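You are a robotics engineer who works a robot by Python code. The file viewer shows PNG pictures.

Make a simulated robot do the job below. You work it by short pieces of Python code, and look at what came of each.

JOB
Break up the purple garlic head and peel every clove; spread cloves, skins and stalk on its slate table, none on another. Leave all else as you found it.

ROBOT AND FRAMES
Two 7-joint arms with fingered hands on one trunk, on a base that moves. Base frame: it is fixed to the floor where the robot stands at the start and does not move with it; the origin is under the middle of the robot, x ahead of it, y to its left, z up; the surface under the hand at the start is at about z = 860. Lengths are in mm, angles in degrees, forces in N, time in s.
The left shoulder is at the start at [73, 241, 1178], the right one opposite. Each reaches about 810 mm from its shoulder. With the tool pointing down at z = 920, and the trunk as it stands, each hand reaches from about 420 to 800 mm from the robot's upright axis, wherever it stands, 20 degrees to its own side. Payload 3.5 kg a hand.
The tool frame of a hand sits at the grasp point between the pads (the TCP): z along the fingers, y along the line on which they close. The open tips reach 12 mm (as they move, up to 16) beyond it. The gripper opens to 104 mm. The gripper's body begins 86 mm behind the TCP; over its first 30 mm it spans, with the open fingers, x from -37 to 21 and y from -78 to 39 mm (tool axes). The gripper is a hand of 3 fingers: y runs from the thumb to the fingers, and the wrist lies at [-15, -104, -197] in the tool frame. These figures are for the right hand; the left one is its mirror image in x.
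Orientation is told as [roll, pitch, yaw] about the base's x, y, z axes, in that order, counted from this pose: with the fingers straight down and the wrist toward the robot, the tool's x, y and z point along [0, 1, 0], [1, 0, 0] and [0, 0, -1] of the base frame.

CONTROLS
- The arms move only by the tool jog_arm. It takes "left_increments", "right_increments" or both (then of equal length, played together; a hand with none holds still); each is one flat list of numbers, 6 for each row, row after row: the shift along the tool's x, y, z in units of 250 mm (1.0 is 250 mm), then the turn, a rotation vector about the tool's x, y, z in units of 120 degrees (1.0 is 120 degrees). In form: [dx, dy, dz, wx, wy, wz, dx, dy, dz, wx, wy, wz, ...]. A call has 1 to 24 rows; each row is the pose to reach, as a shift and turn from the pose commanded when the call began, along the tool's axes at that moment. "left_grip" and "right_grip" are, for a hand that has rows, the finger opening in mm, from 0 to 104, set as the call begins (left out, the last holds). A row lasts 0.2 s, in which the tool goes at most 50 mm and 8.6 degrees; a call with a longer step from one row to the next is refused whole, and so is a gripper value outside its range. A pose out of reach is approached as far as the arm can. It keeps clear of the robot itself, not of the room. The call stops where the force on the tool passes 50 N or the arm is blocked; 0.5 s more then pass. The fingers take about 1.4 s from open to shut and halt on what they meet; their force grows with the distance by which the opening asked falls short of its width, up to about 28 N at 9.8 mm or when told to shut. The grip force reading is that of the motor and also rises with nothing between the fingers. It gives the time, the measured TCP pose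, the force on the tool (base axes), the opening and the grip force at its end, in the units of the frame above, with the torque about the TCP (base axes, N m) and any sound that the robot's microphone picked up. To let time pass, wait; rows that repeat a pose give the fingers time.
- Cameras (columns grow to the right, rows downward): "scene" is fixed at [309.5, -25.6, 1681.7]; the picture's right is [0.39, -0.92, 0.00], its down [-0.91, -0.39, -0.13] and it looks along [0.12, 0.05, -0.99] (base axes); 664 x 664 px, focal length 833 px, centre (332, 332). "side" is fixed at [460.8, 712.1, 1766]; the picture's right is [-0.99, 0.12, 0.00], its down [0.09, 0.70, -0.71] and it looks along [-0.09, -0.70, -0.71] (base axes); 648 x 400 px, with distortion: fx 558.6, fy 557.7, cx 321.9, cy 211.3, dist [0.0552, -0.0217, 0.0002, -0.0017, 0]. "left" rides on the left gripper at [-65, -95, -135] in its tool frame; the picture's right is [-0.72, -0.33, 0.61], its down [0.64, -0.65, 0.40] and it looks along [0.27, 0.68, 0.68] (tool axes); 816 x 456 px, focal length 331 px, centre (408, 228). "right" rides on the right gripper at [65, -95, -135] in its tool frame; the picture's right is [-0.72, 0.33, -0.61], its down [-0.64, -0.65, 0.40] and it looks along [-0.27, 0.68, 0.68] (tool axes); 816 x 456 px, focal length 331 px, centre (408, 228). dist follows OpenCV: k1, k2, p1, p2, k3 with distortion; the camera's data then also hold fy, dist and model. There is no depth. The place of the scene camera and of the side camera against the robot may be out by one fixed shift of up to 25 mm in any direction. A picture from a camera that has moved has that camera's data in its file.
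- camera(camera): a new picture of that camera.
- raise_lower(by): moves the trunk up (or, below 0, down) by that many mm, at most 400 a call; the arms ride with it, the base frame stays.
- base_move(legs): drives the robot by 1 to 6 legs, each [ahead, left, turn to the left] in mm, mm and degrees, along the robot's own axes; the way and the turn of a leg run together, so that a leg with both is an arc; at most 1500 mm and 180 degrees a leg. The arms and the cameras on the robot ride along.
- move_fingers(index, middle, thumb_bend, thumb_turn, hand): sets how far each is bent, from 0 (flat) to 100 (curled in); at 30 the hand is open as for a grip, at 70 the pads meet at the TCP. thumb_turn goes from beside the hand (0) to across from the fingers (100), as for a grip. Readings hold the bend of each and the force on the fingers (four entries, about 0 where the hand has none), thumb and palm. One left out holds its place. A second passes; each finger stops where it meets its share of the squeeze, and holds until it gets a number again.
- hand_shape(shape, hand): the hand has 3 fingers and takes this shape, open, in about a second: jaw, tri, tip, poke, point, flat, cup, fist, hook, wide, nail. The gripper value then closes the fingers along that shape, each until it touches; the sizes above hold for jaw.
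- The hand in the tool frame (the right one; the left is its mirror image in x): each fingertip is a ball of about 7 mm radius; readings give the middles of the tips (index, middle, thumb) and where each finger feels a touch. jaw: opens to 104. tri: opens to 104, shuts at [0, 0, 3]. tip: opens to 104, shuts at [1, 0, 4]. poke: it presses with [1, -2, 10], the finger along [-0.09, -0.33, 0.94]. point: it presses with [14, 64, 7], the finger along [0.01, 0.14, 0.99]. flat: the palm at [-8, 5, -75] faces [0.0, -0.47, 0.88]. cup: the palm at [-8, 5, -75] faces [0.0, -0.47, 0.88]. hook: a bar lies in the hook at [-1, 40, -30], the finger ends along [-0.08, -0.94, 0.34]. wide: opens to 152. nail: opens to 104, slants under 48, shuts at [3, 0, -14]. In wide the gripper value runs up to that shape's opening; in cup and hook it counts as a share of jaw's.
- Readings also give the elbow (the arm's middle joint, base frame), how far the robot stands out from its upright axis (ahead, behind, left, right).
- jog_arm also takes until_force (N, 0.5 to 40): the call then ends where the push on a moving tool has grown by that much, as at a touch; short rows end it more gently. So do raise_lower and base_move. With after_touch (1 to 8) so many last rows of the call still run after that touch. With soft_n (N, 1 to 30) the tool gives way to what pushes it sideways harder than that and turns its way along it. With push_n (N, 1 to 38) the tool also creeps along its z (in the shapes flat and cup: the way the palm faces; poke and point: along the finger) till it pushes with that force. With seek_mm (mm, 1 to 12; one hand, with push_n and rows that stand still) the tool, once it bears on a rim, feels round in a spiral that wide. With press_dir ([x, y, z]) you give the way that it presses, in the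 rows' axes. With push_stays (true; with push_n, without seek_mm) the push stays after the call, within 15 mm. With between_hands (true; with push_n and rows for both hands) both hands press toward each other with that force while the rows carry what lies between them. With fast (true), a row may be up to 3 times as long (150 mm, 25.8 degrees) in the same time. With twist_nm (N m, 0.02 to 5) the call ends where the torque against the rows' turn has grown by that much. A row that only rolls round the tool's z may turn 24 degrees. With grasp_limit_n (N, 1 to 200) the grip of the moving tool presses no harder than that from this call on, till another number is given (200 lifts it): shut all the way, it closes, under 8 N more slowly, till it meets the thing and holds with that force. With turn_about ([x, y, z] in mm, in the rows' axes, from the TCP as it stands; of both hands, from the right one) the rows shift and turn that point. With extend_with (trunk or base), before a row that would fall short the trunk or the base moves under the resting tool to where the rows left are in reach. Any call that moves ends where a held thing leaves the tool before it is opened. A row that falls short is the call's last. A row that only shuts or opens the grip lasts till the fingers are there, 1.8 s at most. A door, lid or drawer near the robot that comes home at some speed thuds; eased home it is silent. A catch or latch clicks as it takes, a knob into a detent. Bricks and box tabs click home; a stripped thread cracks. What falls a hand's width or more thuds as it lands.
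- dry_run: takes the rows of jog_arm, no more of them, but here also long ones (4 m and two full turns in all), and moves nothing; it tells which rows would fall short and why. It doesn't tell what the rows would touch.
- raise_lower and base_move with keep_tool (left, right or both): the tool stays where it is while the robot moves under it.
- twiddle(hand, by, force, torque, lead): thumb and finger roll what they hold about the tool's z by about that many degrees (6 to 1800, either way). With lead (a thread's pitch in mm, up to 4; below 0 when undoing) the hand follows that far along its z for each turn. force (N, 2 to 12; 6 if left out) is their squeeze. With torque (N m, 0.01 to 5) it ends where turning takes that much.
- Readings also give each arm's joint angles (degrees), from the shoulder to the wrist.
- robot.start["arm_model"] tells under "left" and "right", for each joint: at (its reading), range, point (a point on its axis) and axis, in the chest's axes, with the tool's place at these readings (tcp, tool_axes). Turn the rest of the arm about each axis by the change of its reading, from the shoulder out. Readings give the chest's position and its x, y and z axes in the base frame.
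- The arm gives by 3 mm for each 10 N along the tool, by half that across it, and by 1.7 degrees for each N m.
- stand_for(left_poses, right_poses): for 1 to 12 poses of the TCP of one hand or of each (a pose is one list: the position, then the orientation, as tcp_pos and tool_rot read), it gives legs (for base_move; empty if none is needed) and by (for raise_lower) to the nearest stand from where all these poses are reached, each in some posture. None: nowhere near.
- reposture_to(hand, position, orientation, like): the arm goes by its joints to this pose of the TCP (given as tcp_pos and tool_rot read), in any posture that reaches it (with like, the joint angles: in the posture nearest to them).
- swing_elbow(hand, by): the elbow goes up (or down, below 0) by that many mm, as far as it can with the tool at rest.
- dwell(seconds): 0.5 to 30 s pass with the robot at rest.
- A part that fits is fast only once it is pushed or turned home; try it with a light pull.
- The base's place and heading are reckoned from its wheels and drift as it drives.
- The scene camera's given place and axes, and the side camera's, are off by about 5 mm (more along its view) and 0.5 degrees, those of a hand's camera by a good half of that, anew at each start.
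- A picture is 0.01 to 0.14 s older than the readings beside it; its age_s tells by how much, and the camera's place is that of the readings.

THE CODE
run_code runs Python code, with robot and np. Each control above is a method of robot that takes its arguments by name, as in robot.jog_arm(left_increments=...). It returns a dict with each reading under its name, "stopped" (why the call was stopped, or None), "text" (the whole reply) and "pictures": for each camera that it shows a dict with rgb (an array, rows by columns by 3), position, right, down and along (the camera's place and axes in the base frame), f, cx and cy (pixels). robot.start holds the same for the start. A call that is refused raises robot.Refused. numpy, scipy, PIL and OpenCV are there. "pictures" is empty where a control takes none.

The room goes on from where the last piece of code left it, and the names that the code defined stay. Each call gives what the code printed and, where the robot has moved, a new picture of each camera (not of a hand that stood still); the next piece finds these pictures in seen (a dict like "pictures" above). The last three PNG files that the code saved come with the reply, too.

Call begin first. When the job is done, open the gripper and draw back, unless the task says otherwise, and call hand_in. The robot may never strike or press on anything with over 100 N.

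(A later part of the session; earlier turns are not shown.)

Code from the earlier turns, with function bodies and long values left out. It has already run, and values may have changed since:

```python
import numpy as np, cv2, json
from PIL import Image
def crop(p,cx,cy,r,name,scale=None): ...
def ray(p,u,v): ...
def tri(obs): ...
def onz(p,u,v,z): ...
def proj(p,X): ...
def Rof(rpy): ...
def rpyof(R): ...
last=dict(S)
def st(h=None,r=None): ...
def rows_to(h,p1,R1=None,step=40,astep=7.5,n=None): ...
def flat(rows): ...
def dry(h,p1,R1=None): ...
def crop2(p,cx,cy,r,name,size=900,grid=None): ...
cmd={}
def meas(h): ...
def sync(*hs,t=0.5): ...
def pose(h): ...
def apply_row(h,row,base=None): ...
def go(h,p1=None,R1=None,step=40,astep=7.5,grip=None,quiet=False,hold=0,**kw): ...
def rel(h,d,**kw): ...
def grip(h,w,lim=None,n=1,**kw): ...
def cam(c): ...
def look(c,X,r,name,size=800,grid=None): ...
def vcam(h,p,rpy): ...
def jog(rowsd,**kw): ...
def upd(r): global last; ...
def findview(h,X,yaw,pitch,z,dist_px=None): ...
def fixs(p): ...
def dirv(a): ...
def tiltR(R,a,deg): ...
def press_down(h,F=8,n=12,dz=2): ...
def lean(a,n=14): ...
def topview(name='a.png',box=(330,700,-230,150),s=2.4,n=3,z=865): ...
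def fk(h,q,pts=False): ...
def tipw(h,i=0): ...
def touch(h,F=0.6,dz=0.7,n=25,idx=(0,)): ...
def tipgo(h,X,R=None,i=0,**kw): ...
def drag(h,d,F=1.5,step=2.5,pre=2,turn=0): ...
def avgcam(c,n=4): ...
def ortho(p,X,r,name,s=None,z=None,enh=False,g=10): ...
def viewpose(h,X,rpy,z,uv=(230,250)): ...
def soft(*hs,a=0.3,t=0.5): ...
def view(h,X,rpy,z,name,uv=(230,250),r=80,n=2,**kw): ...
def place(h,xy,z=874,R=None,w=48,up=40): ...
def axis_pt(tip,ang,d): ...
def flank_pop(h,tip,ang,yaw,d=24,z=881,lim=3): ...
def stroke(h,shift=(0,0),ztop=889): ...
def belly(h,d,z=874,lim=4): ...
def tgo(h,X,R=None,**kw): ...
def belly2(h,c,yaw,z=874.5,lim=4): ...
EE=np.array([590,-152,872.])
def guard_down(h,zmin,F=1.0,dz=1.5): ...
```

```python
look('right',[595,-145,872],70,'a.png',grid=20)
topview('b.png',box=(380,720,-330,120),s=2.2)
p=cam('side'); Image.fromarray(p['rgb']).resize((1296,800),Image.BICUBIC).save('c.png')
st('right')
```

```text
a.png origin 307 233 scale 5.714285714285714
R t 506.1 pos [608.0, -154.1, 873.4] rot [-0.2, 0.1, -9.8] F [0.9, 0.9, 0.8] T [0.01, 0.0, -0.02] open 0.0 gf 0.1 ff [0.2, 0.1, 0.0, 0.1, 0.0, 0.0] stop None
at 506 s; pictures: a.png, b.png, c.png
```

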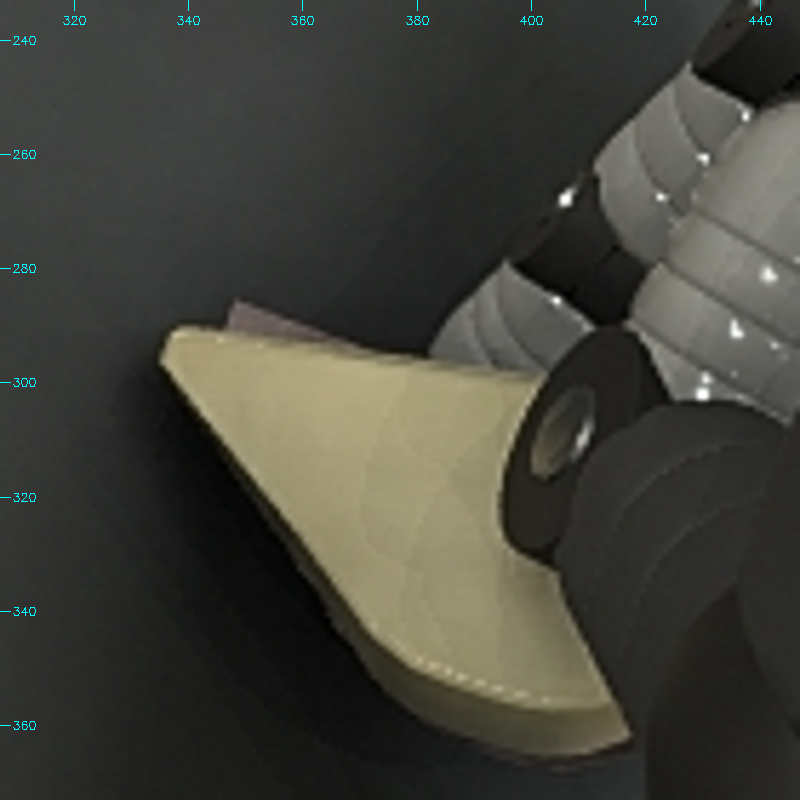

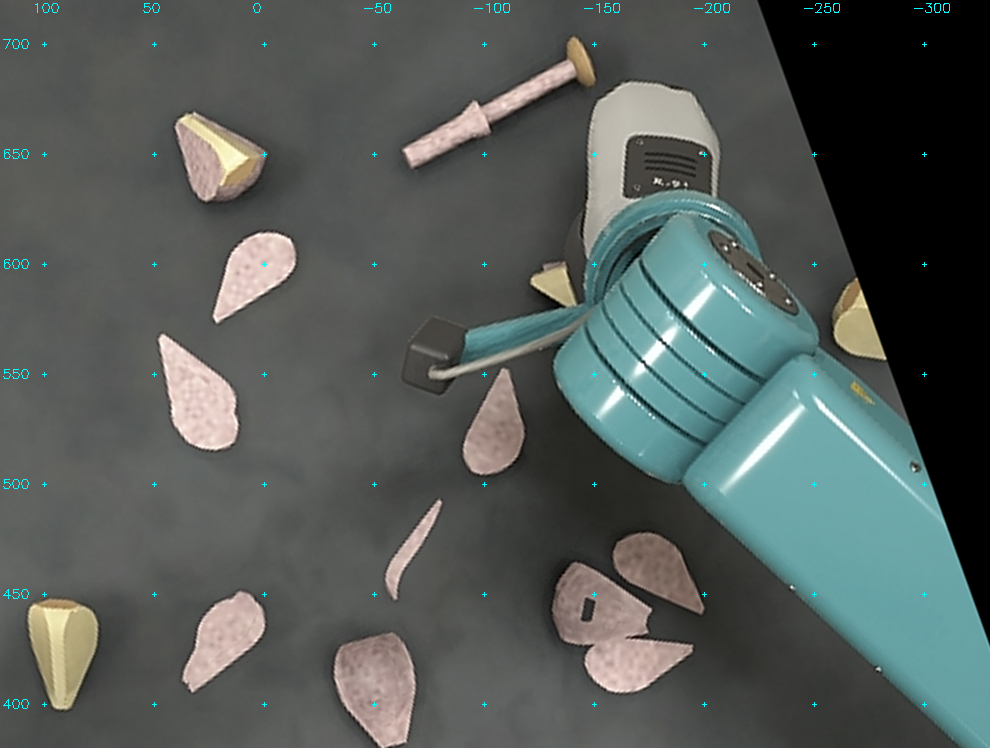

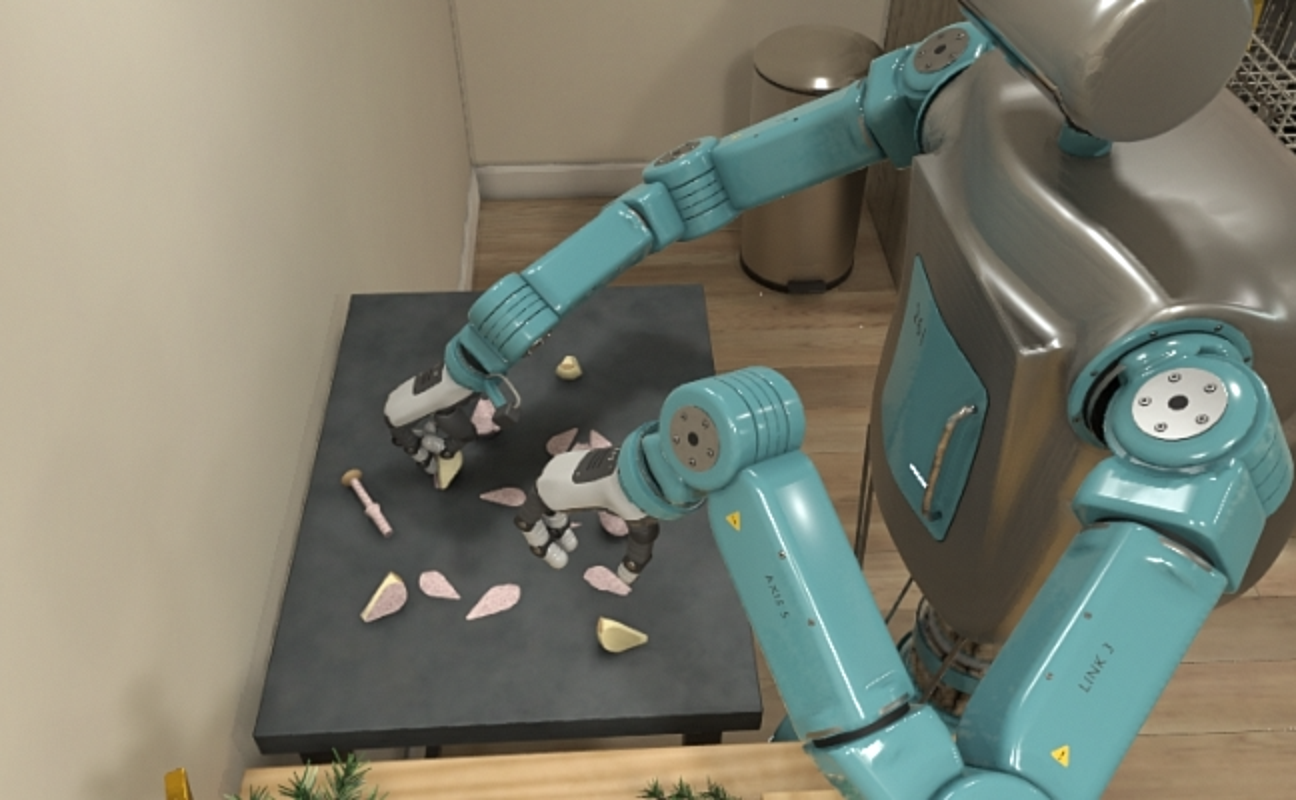

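```python
h='right'
rel(h,[12,0,0],step=2)
look('right',[595,-145,872],70,'a.png',grid=20)
rel(h,[10,0,0],step=2)
look('right',[595,-145,872],70,'b.png',grid=20)
p=cam('side'); u,v=proj(fixs(p) if False else p,[595,-145,872]); crop2(p,u,v,45,'c.png')
```

```text
R t 507.8 pos [620.6, -156.1, 872.7] rot [-0.1, 0.1, -9.7] F [-0.2, 0.3, 0.1] T [-0.02, -0.02, -0.02] open 0.0 gf 0.1 ff [0.0, 0.0, 0.0, 0.1, 0.0, 0.0] stop None
a.png origin 300 258 scale 5.714285714285714
R t 509.0 pos [630.9, -155.1, 873.0] rot [-0.1, 0.1, -9.7] F [-0.3, -0.8, 0.1] T [0.01, 0.03, 0.0] open 0.0 gf 0.0 ff [0.1, 0.0, 0.0, 0.0, 0.1, 0.0] stop None
b.png origin 291 281 scale 5.714285714285714
c.png origin 168 187 scale 10.0
at 509 s; pictures: scene, right, side, a.png, b.png, c.png
```

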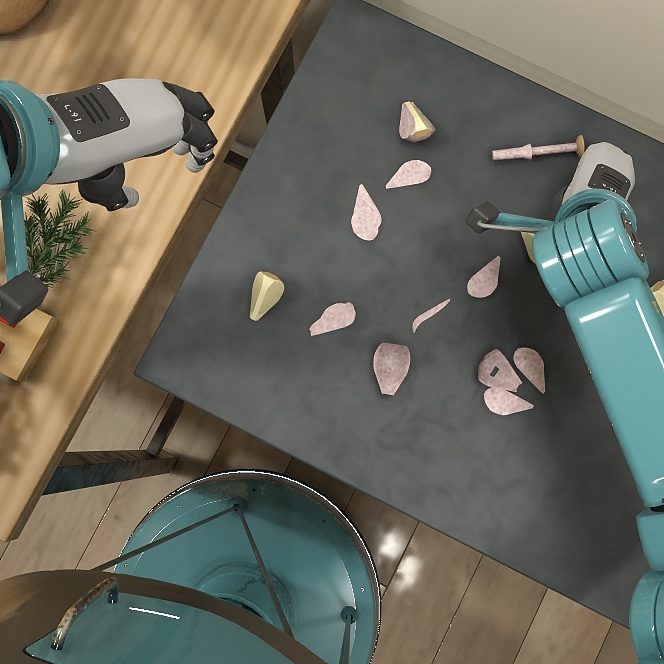

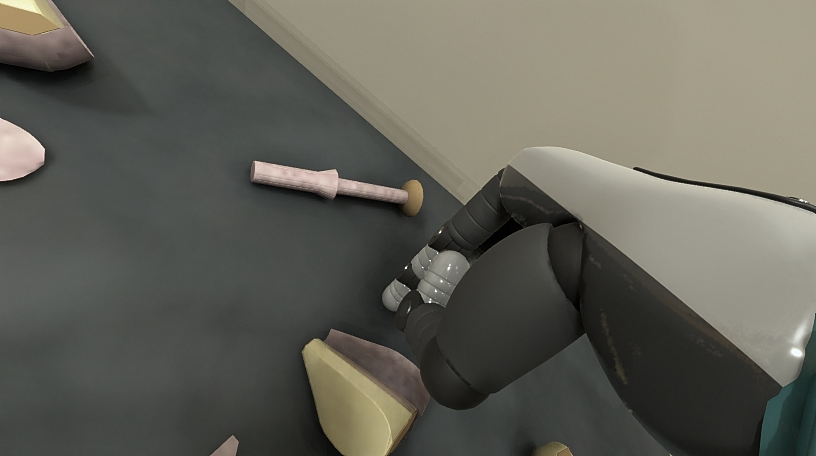

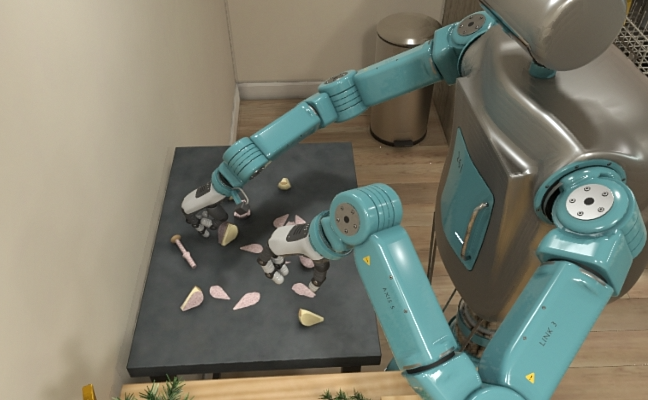

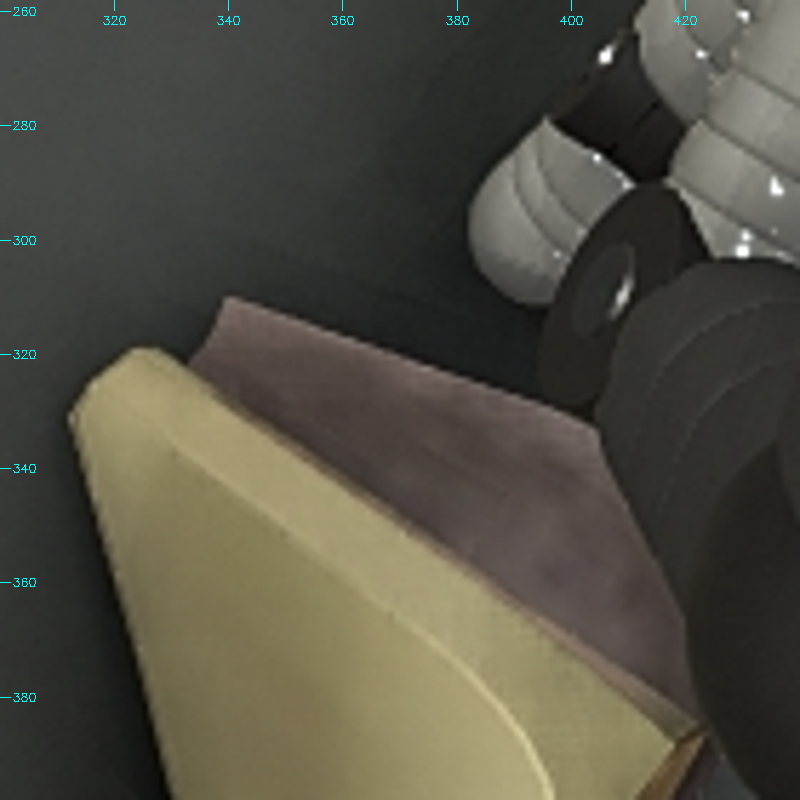

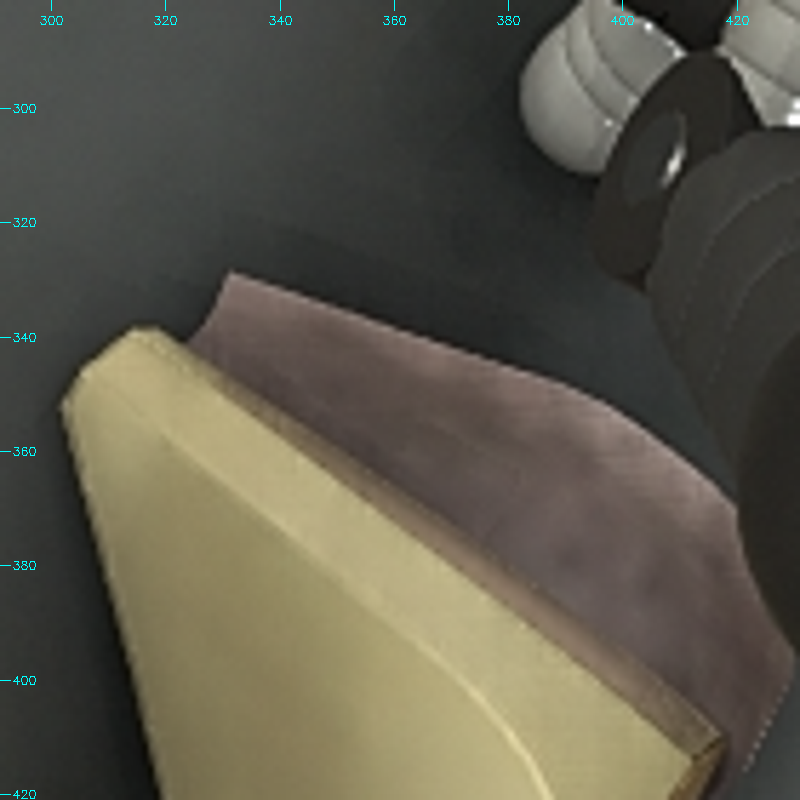

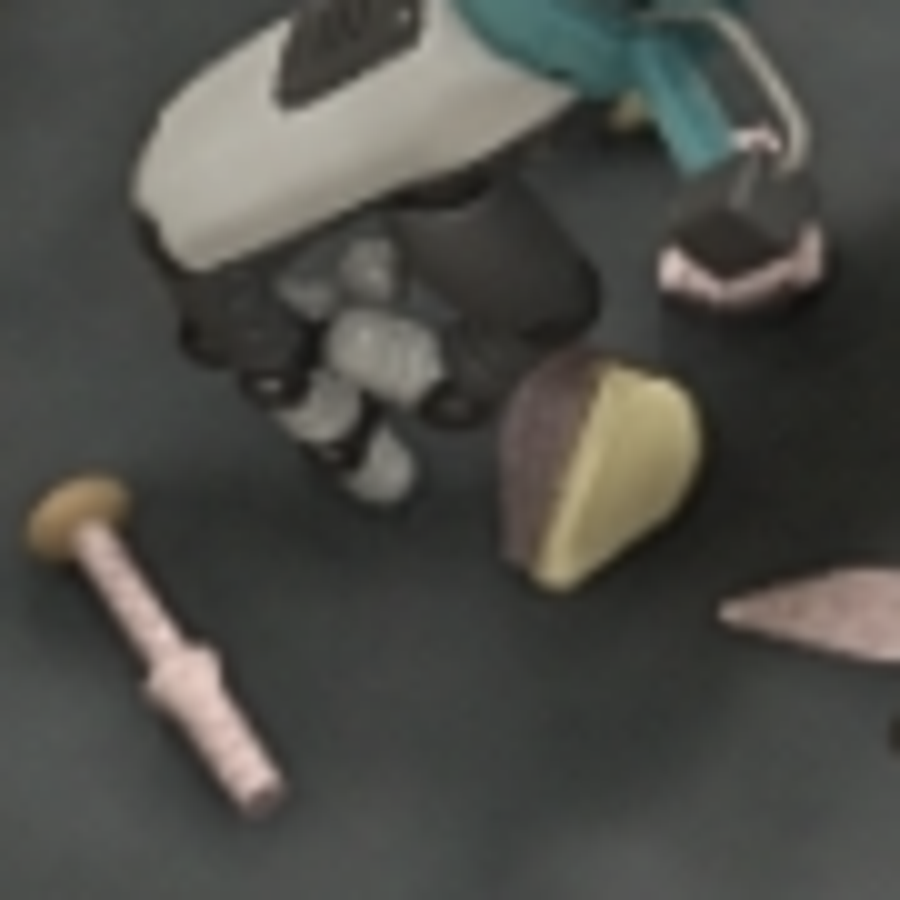

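```python
rel(h,[0,0,40],step=8)
q,_=view('right',[590,-145,872],[0,0,-10],950,'a.png',uv=(260,270),r=70)
ortho(q,np.array([590,-145,866.]),45,'b.png')
topview('c.png',box=(520,680,-230,-70),s=5)
```

```text
R t 510.6 pos [629.2, -154.8, 911.5] rot [-0.1, 0.1, -9.9] F [0.5, 0.0, 0.4] T [0.0, 0.02, -0.02] open 0.0 gf 0.1 ff [0.1, 0.0, 0.0, 0.1, 0.1, 0.0] stop None
R t 511.8 pos [578.7, -204.3, 947.6] rot [-0.1, 0.0, -9.9] F [0.1, -0.3, 0.2] T [0.02, -0.01, 0.0] open 0.0 gf 0.0 ff [0.1, 0.0, 0.0, 0.0, 0.0, 0.0] stop None
a.png origin 190 199 scale 6.428571428571429
at 512 s; pictures: scene, right, side, a.png, b.png, c.png
```

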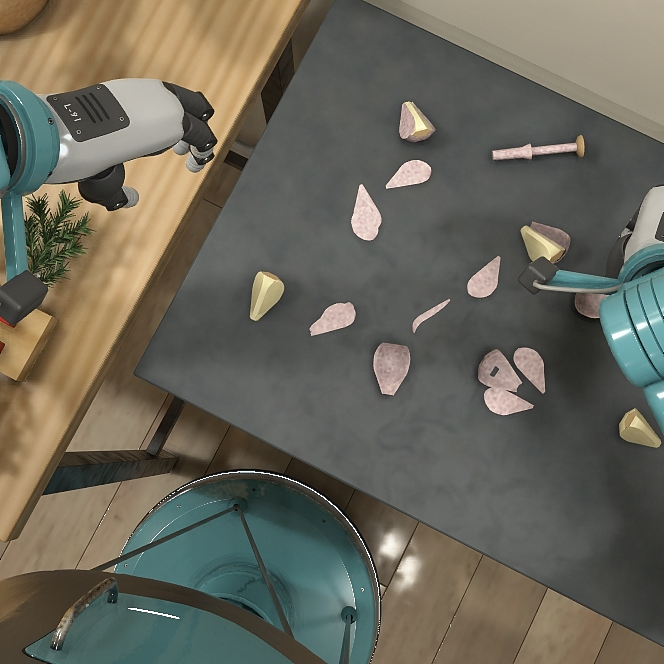

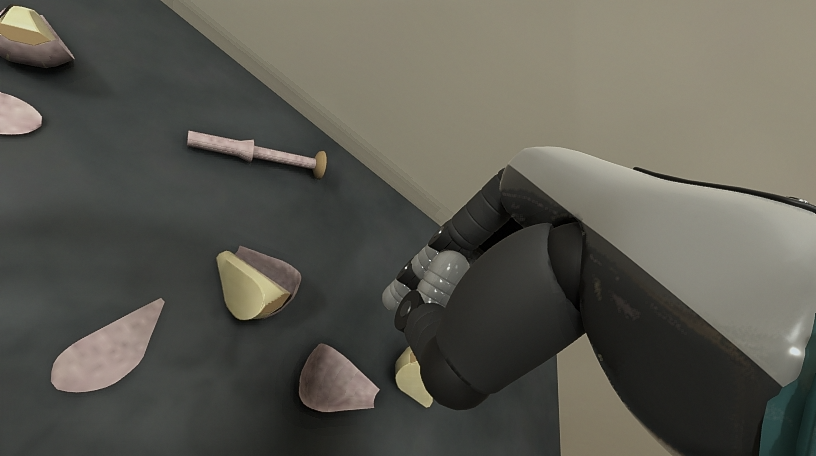

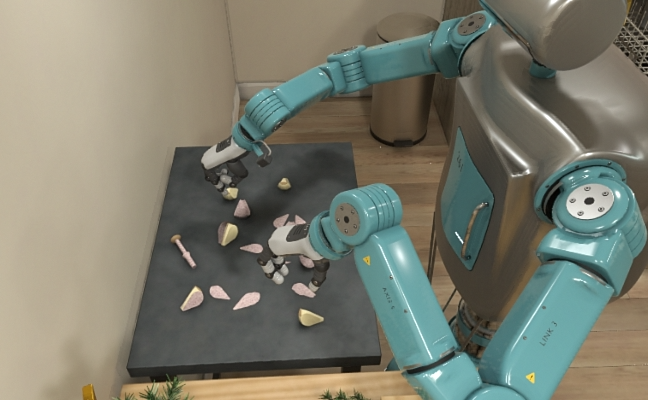

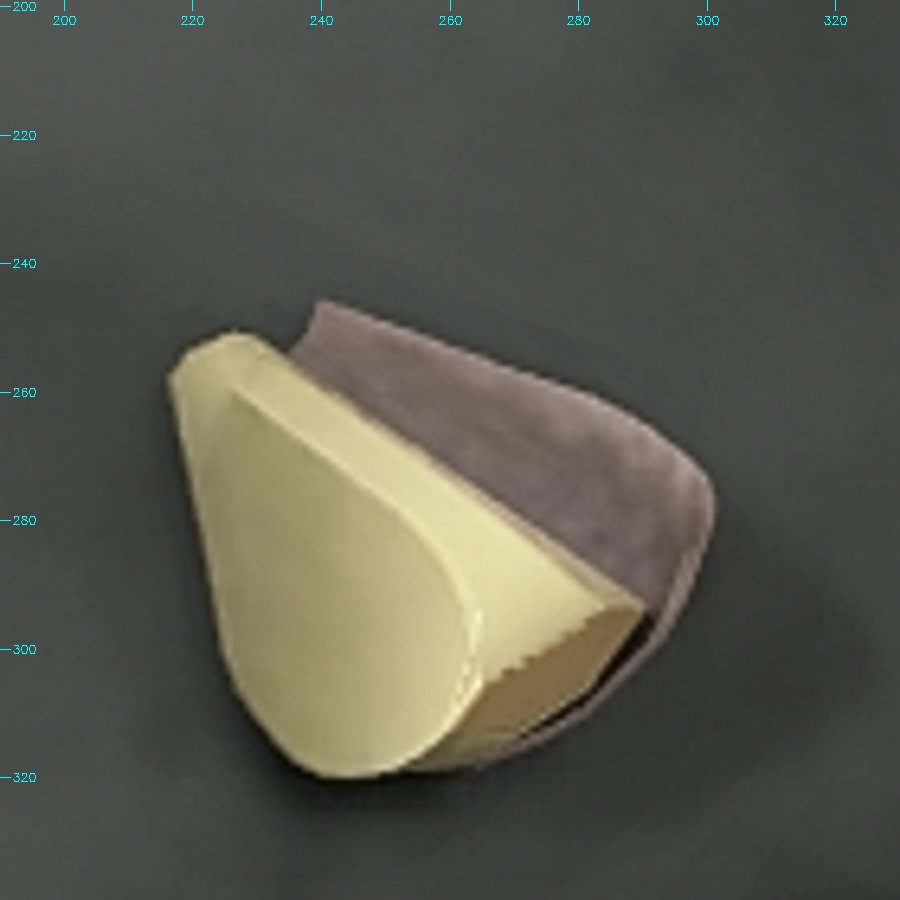

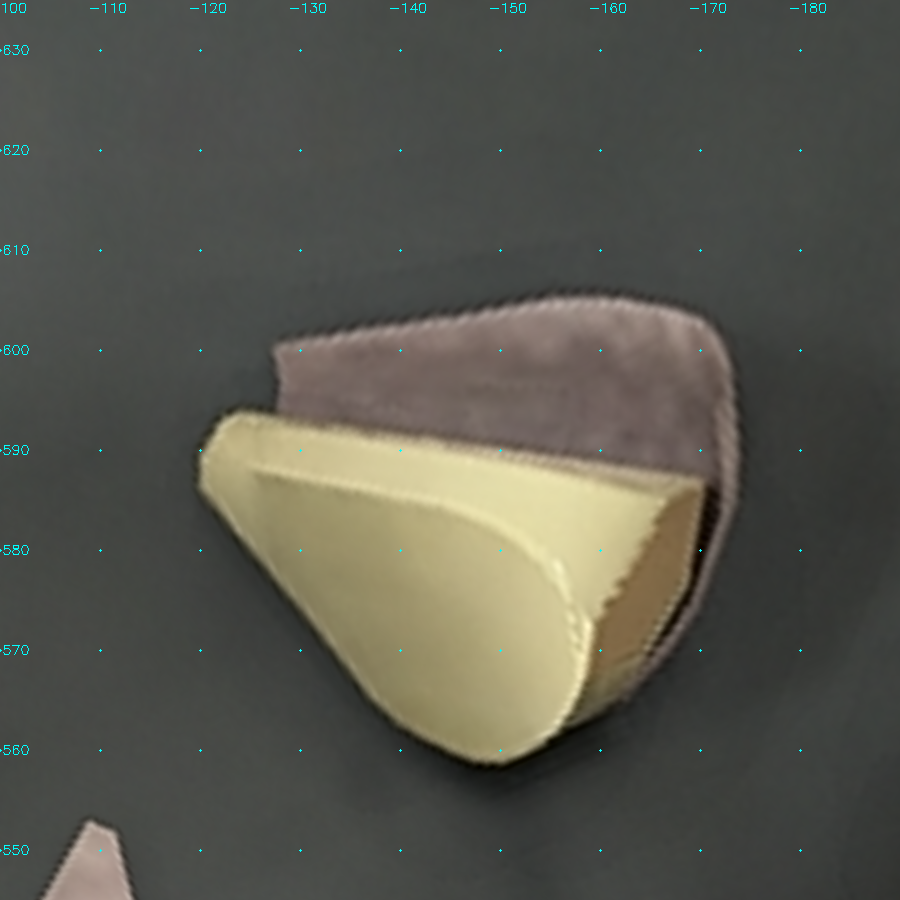

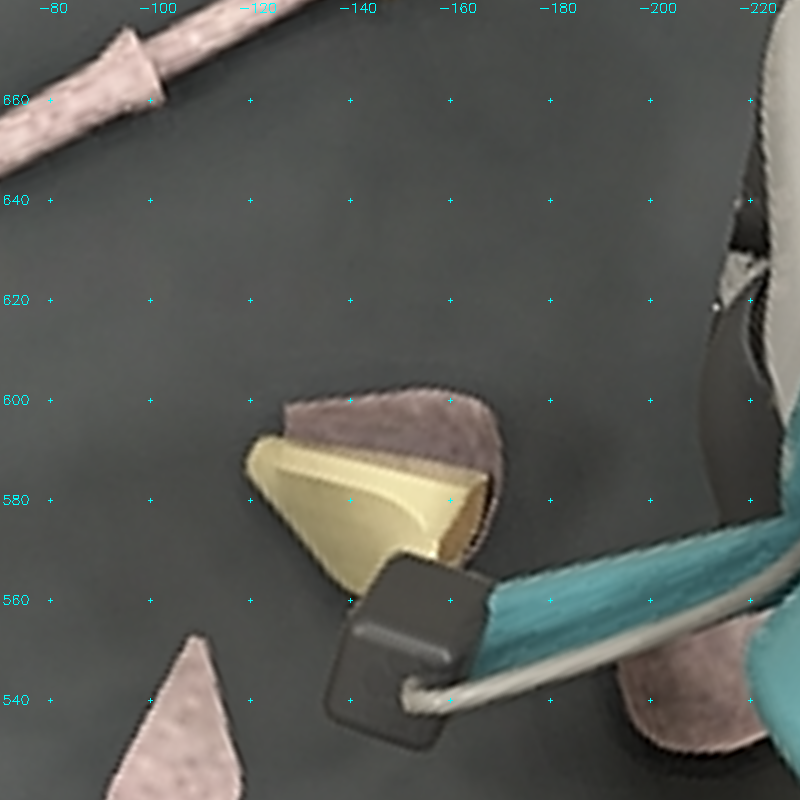

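```python
def pix(q,c,r,org,sc,z): return onz(q,org[0]+c/sc,org[1]+r/sc,z)
print(q['position'])
for nm,c,r,z in [('near edge',335,778,879),('ridge root',640,603,888),('ridge tip',260,338,886),('boat far',700,480,870)]:
    print(nm,pix(q,c,r,(190,199),6.4286,z).round(1))
rel(h,[0,0,0],quiet=True)
upd(robot.hand_shape(shape='tip',hand='right'))
grip(h,44,n=4)
print(last['right_fingertips'])
```

```text
[ 496.3 -122.6 1083.6]
near edge [ 555.3 -149.5  879. ]
ridge root [ 577.9 -164.8  888. ]
ridge tip [ 585.  -124.5  886. ]
boat far [ 600.5 -168.8  870. ]
R t 515.7 pos [578.9, -204.0, 947.4] rot [-0.1, 0.1, -9.9] F [-0.5, -0.1, -1.0] T [-0.02, -0.03, 0.01] open 45.1 gf 0.1 ff [0.0, 0.0, 0.0, 0.0, 0.0, 0.1] stop None
   tips [[-1.2, 29.3, 4.2], [-8.8, -3.0, -47.7], [0.1, -30.0, 3.4]] touch None
[[-1.2, 29.3, 4.2], [-8.8, -3.0, -47.7], [0.1, -30.0, 3.4]]
at 516 s; pictures: scene, right, side
```

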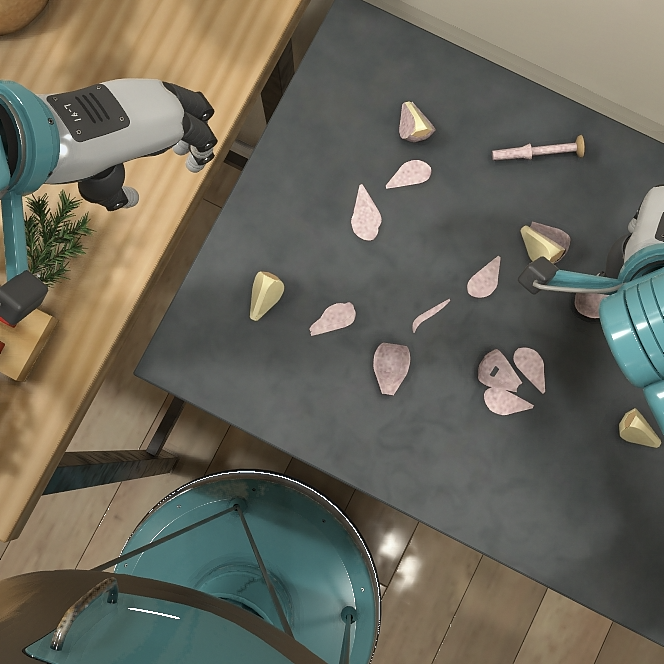

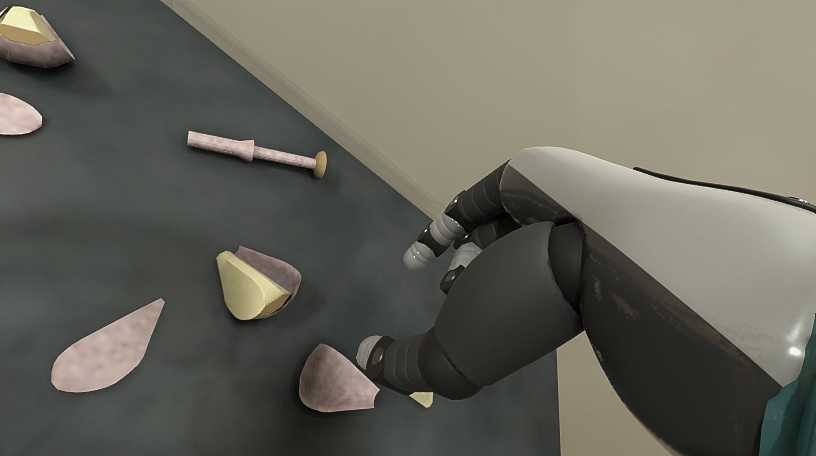

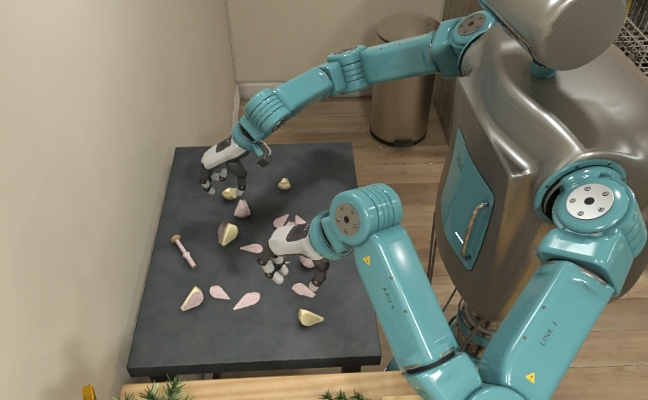

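```python
go(h,[572,-150.5,915],[0,0,-8],grip=38,hold=2,step=25); soft(h)
go(h,[572,-150.5,886],None,step=6,hold=1)
X=np.array([575,-150,872.])
look(h,X,70,'a.png',grid=20)
guard_down(h,877,F=0.8,dz=1.5)
look(h,X,70,'b.png',grid=20)
p=cam('side'); u,v=proj(p,X); crop2(p,u,v,40,'c.png')
```

```text
R t 516.9 pos [571.9, -151.7, 913.9] rot [0.1, -0.1, -8.1] F [-1.0, -0.2, 0.9] T [0.01, -0.01, 0.01] open 38.6 gf 0.2 ff [0.0, 0.1, 0.0, 0.1, 0.0, 0.1] stop None
R t 518.9 pos [572.0, -150.9, 885.7] rot [0.2, -0.1, -8.0] F [-0.4, -1.2, 0.6] T [0.02, -0.01, 0.0] open 39.0 gf 0.1 ff [0.0, 0.0, 0.0, 0.0, 0.0, 0.0] stop None
a.png origin 312 223 scale 5.714285714285714
R t 522.0 pos [572.2, -151.5, 877.4] rot [0.1, -0.1, -8.1] F [-0.4, -0.4, 0.4] T [0.01, -0.02, 0.0] open 38.7 gf 0.0 ff [0.9, 0.0, 0.0, 0.1, 0.0, 0.0] stop None
   cmd [ 572.  -150.5  877. ] [[1.6, 23.1, 8.5], None, None]
b.png origin 320 219 scale 5.714285714285714
c.png origin 182 189 scale 11.25
at 522 s; pictures: scene, right, side, a.png, b.png, c.png
```

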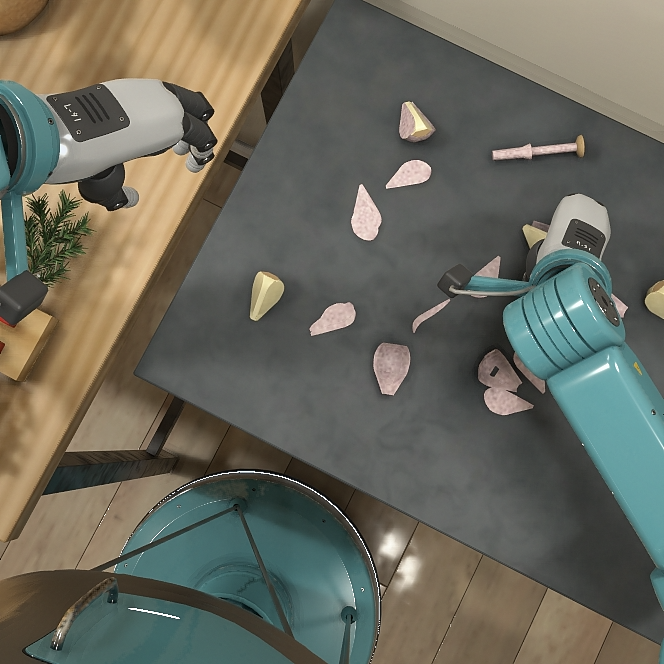

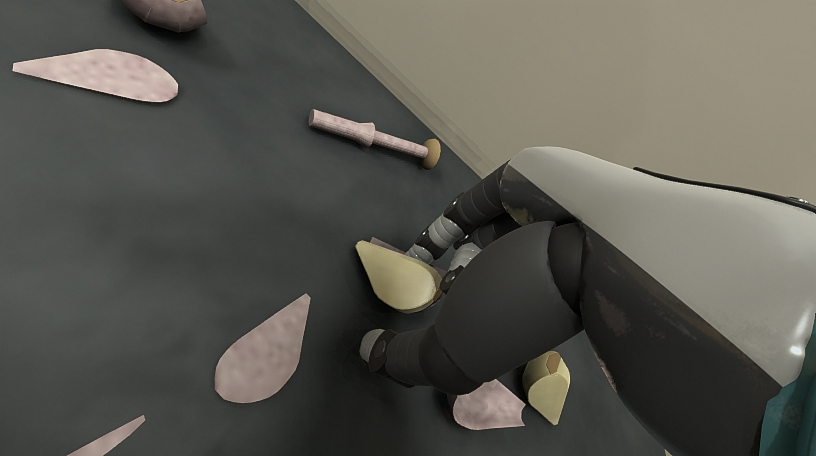

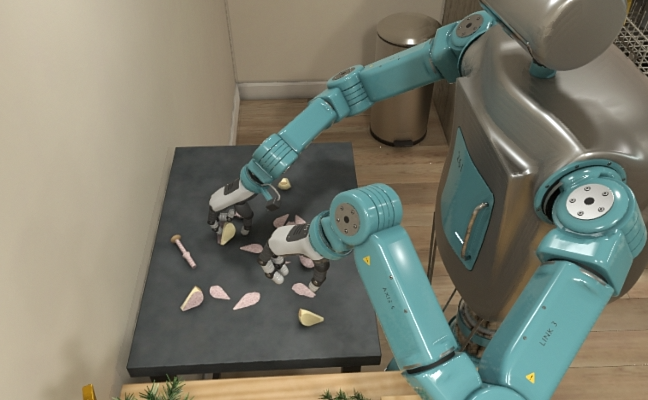

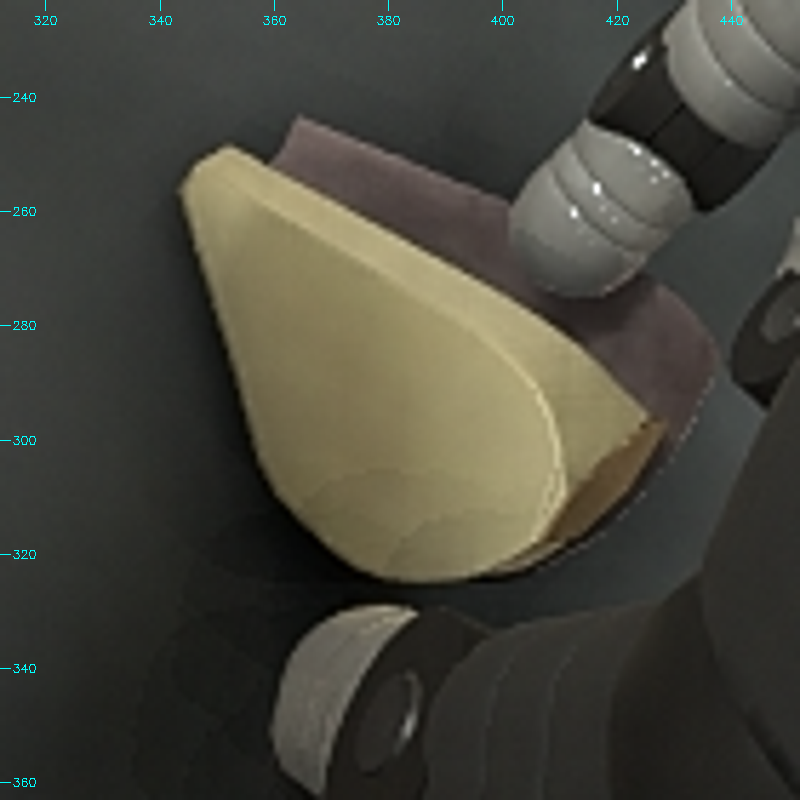

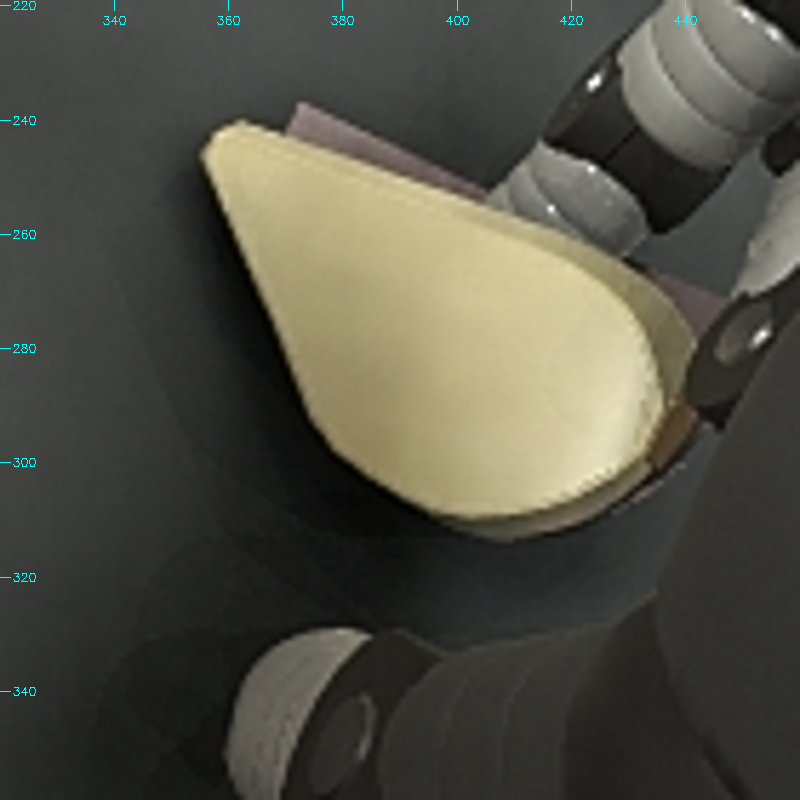

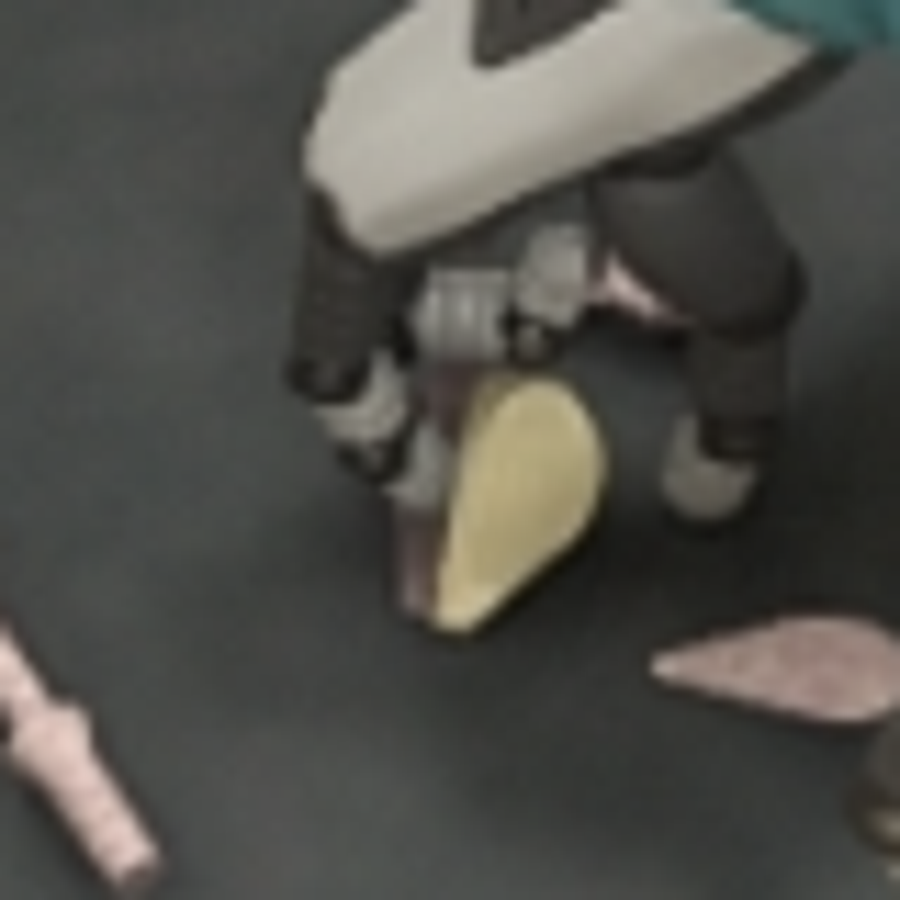

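```python
go(h,[574,-151,879],None,step=2)
r=grip(h,0,lim=4,n=3)
look(h,X,70,'a.png',grid=20)
r=go(h,cmd[h][0]+[0,0,8],None,step=1.5)
look(h,X,70,'b.png',grid=20)
if not r['stopped']:
    r=go(h,cmd[h][0]+[0,0,26],None,step=3)
    look(h,X+[0,0,15],80,'c.png',grid=20)
```

```text
R t 522.7 pos [573.1, -151.0, 879.9] rot [0.1, -0.1, -8.0] F [0.6, 0.8, 0.4] T [0.01, 0.01, -0.01] open 37.7 gf 0.0 ff [0.0, 0.0, 0.0, 0.1, 0.1, 0.1] stop None
R t 524.4 pos [573.1, -151.2, 880.2] rot [0.1, -0.1, -8.1] F [-0.5, 0.7, 0.0] T [-0.01, -0.02, -0.03] open 23.0 gf 4.3 ff [3.3, 0.1, 0.0, 0.1, 3.3, 0.1] stop None
   tips [[-0.2, 17.3, 4.5], [-8.6, -3.5, -54.2], [-0.6, -19.6, 2.4]] touch [[0.1, 14.1, 6.2], None, [0.6, -14.2, 1.9]]
a.png origin 318 223 scale 5.714285714285714
R t 525.8 pos [573.4, -150.7, 888.0] rot [0.1, -0.1, -8.0] F [-0.9, -0.2, 0.3] T [0.01, 0.01, 0.01] open 22.9 gf 3.5 ff [2.9, 0.0, 0.0, 0.0, 3.2, 0.0] stop None
b.png origin 311 228 scale 5.714285714285714
R t 528.0 pos [574.3, -150.7, 911.4] rot [0.2, -0.1, -8.1] F [0.7, 0.3, -0.7] T [0.04, -0.01, 0.0] open 22.9 gf 4.1 ff [2.9, 0.1, 0.1, 0.0, 3.3, 0.0] stop None
c.png origin 292 222 scale 5.0
at 528 s; pictures: scene, right, side, a.png, b.png, c.png
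```

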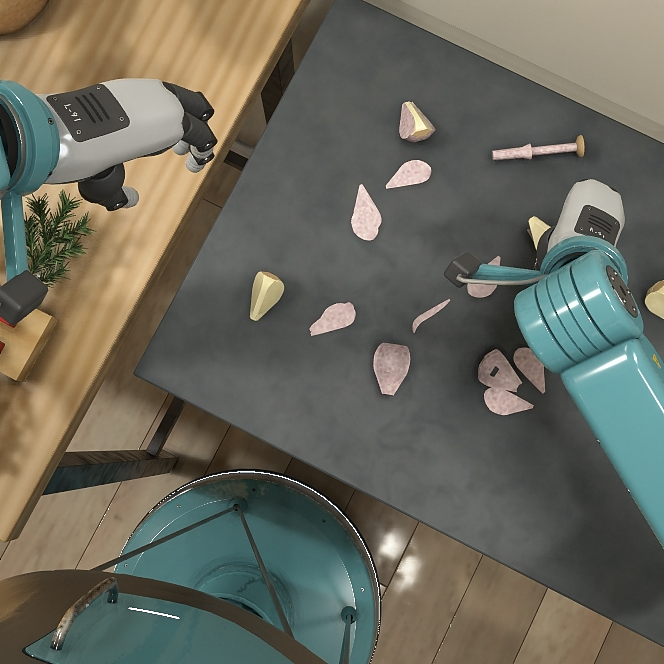

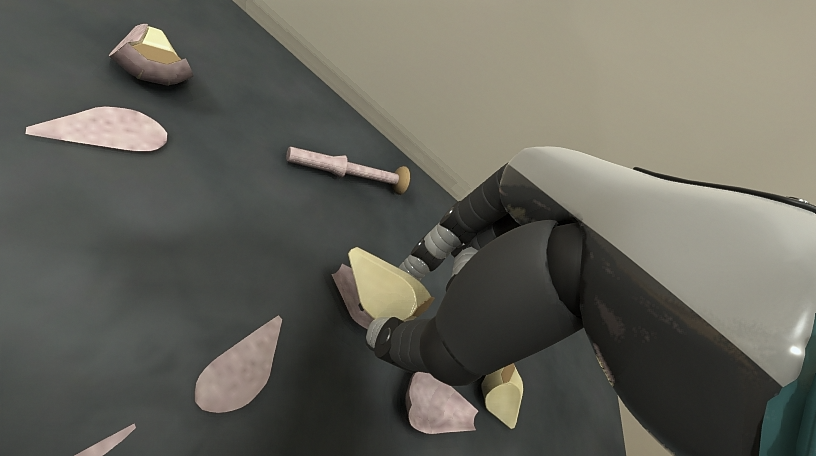

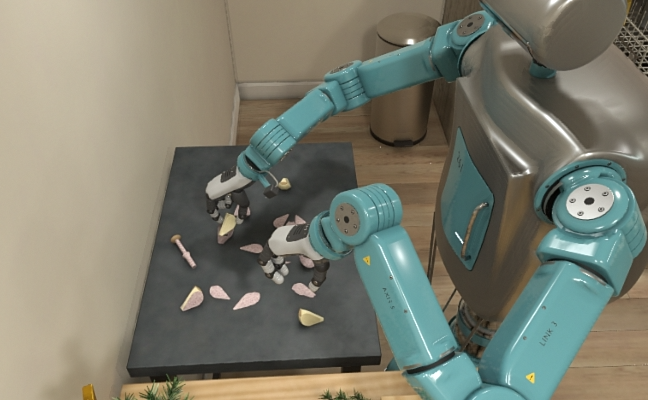

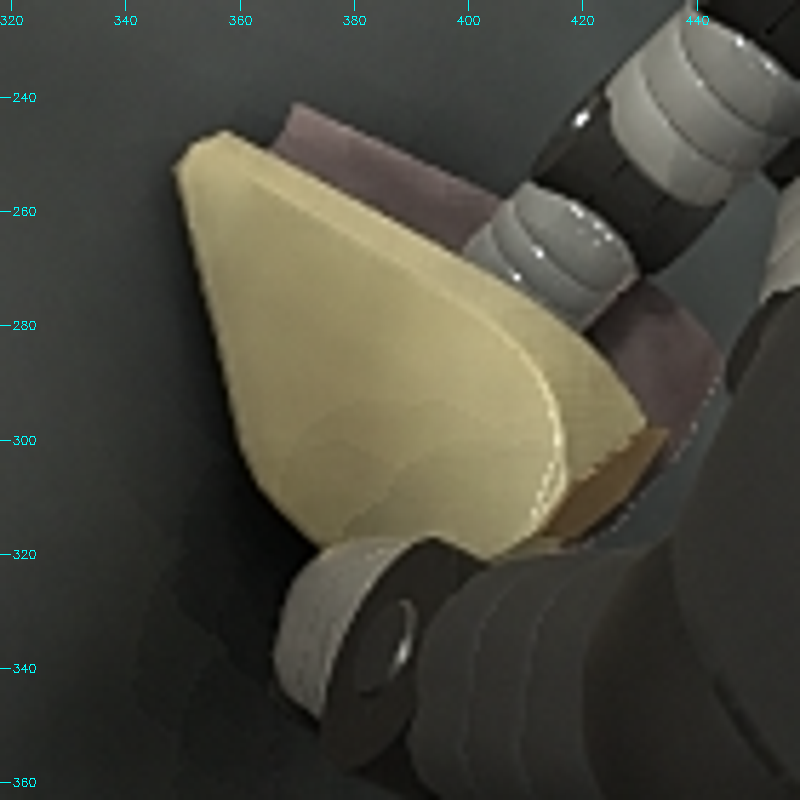

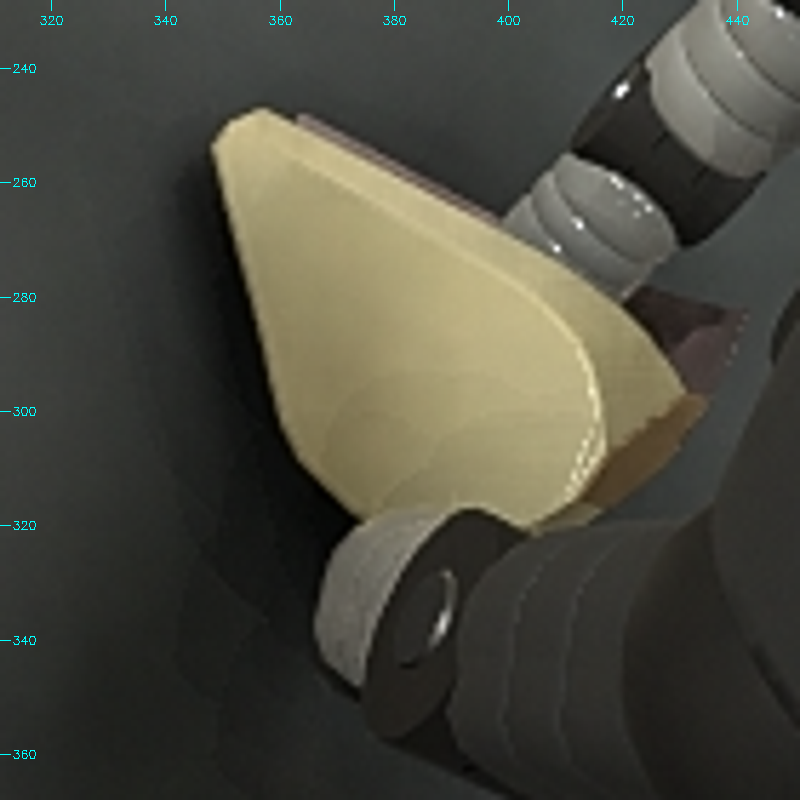

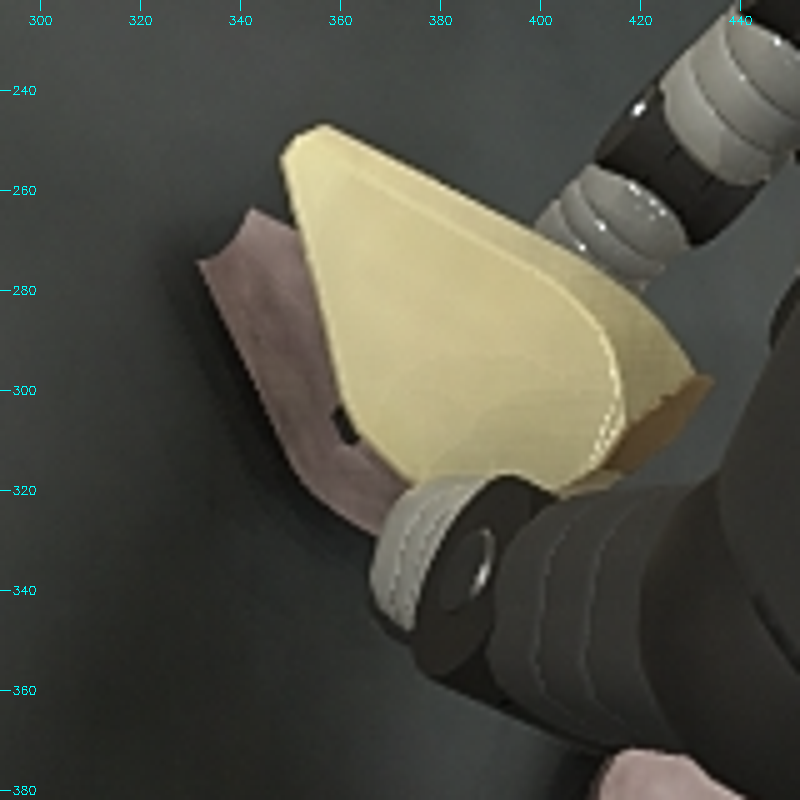

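```python
place(h,[650,-215],z=878.5,w=44,up=45)
go(h,[560,-300,990],None,step=30)
topview('a.png',box=(380,720,-330,120),s=2.2)
```

```text
R t 529.7 pos [650.3, -215.5, 913.1] rot [0.1, 0.0, -8.0] F [0.5, 0.0, 0.2] T [-0.02, 0.03, -0.02] open 22.9 gf 4.5 ff [2.9, 0.1, 0.1, 0.0, 3.2, 0.1] stop None
R t 531.2 pos [649.0, -215.9, 883.3] rot [0.1, -0.1, -8.0] F [0.0, -0.2, 0.3] T [0.0, 0.0, -0.01] open 25.3 gf 4.4 ff [3.2, 0.1, 0.1, 0.0, 3.6, 0.0] stop None
R t 536.6 pos [650.0, -215.1, 878.3] rot [0.1, -0.2, -8.1] F [-0.4, -0.8, 4.2] T [0.01, -0.06, 0.0] open 25.9 gf 3.6 ff [5.0, 0.1, 0.0, 0.1, 3.7, 0.0] stop None
cmd [ 650.  -215.   875.5]
R t 539.2 pos [650.4, -216.2, 877.9] rot [0.1, -0.1, -8.1] F [-0.2, -0.1, 0.5] T [0.01, -0.01, -0.02] open 44.4 gf 0.1 ff [0.0, 0.1, 0.1, 0.0, 0.1, 0.0] stop None
   tips [[-0.5, 29.7, 4.3], [-9.0, -4.2, -47.1], [-0.8, -29.7, 2.8]] touch None
R t 540.8 pos [650.6, -214.6, 919.8] rot [0.1, -0.1, -8.1] F [-0.4, 0.0, -0.2] T [0.01, 0.02, -0.05] open 44.4 gf 0.1 ff [0.0, 0.1, 0.0, 0.0, 0.0, 0.0] stop None
R t 542.3 pos [561.9, -300.5, 990.6] rot [0.2, -0.1, -8.1] F [-0.2, 0.4, -0.2] T [0.01, 0.02, -0.02] open 44.4 gf 0.1 ff [0.1, 0.0, 0.0, 0.0, 0.0, 0.0] stop None
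at 542 s; pictures: scene, right, side, a.png
```

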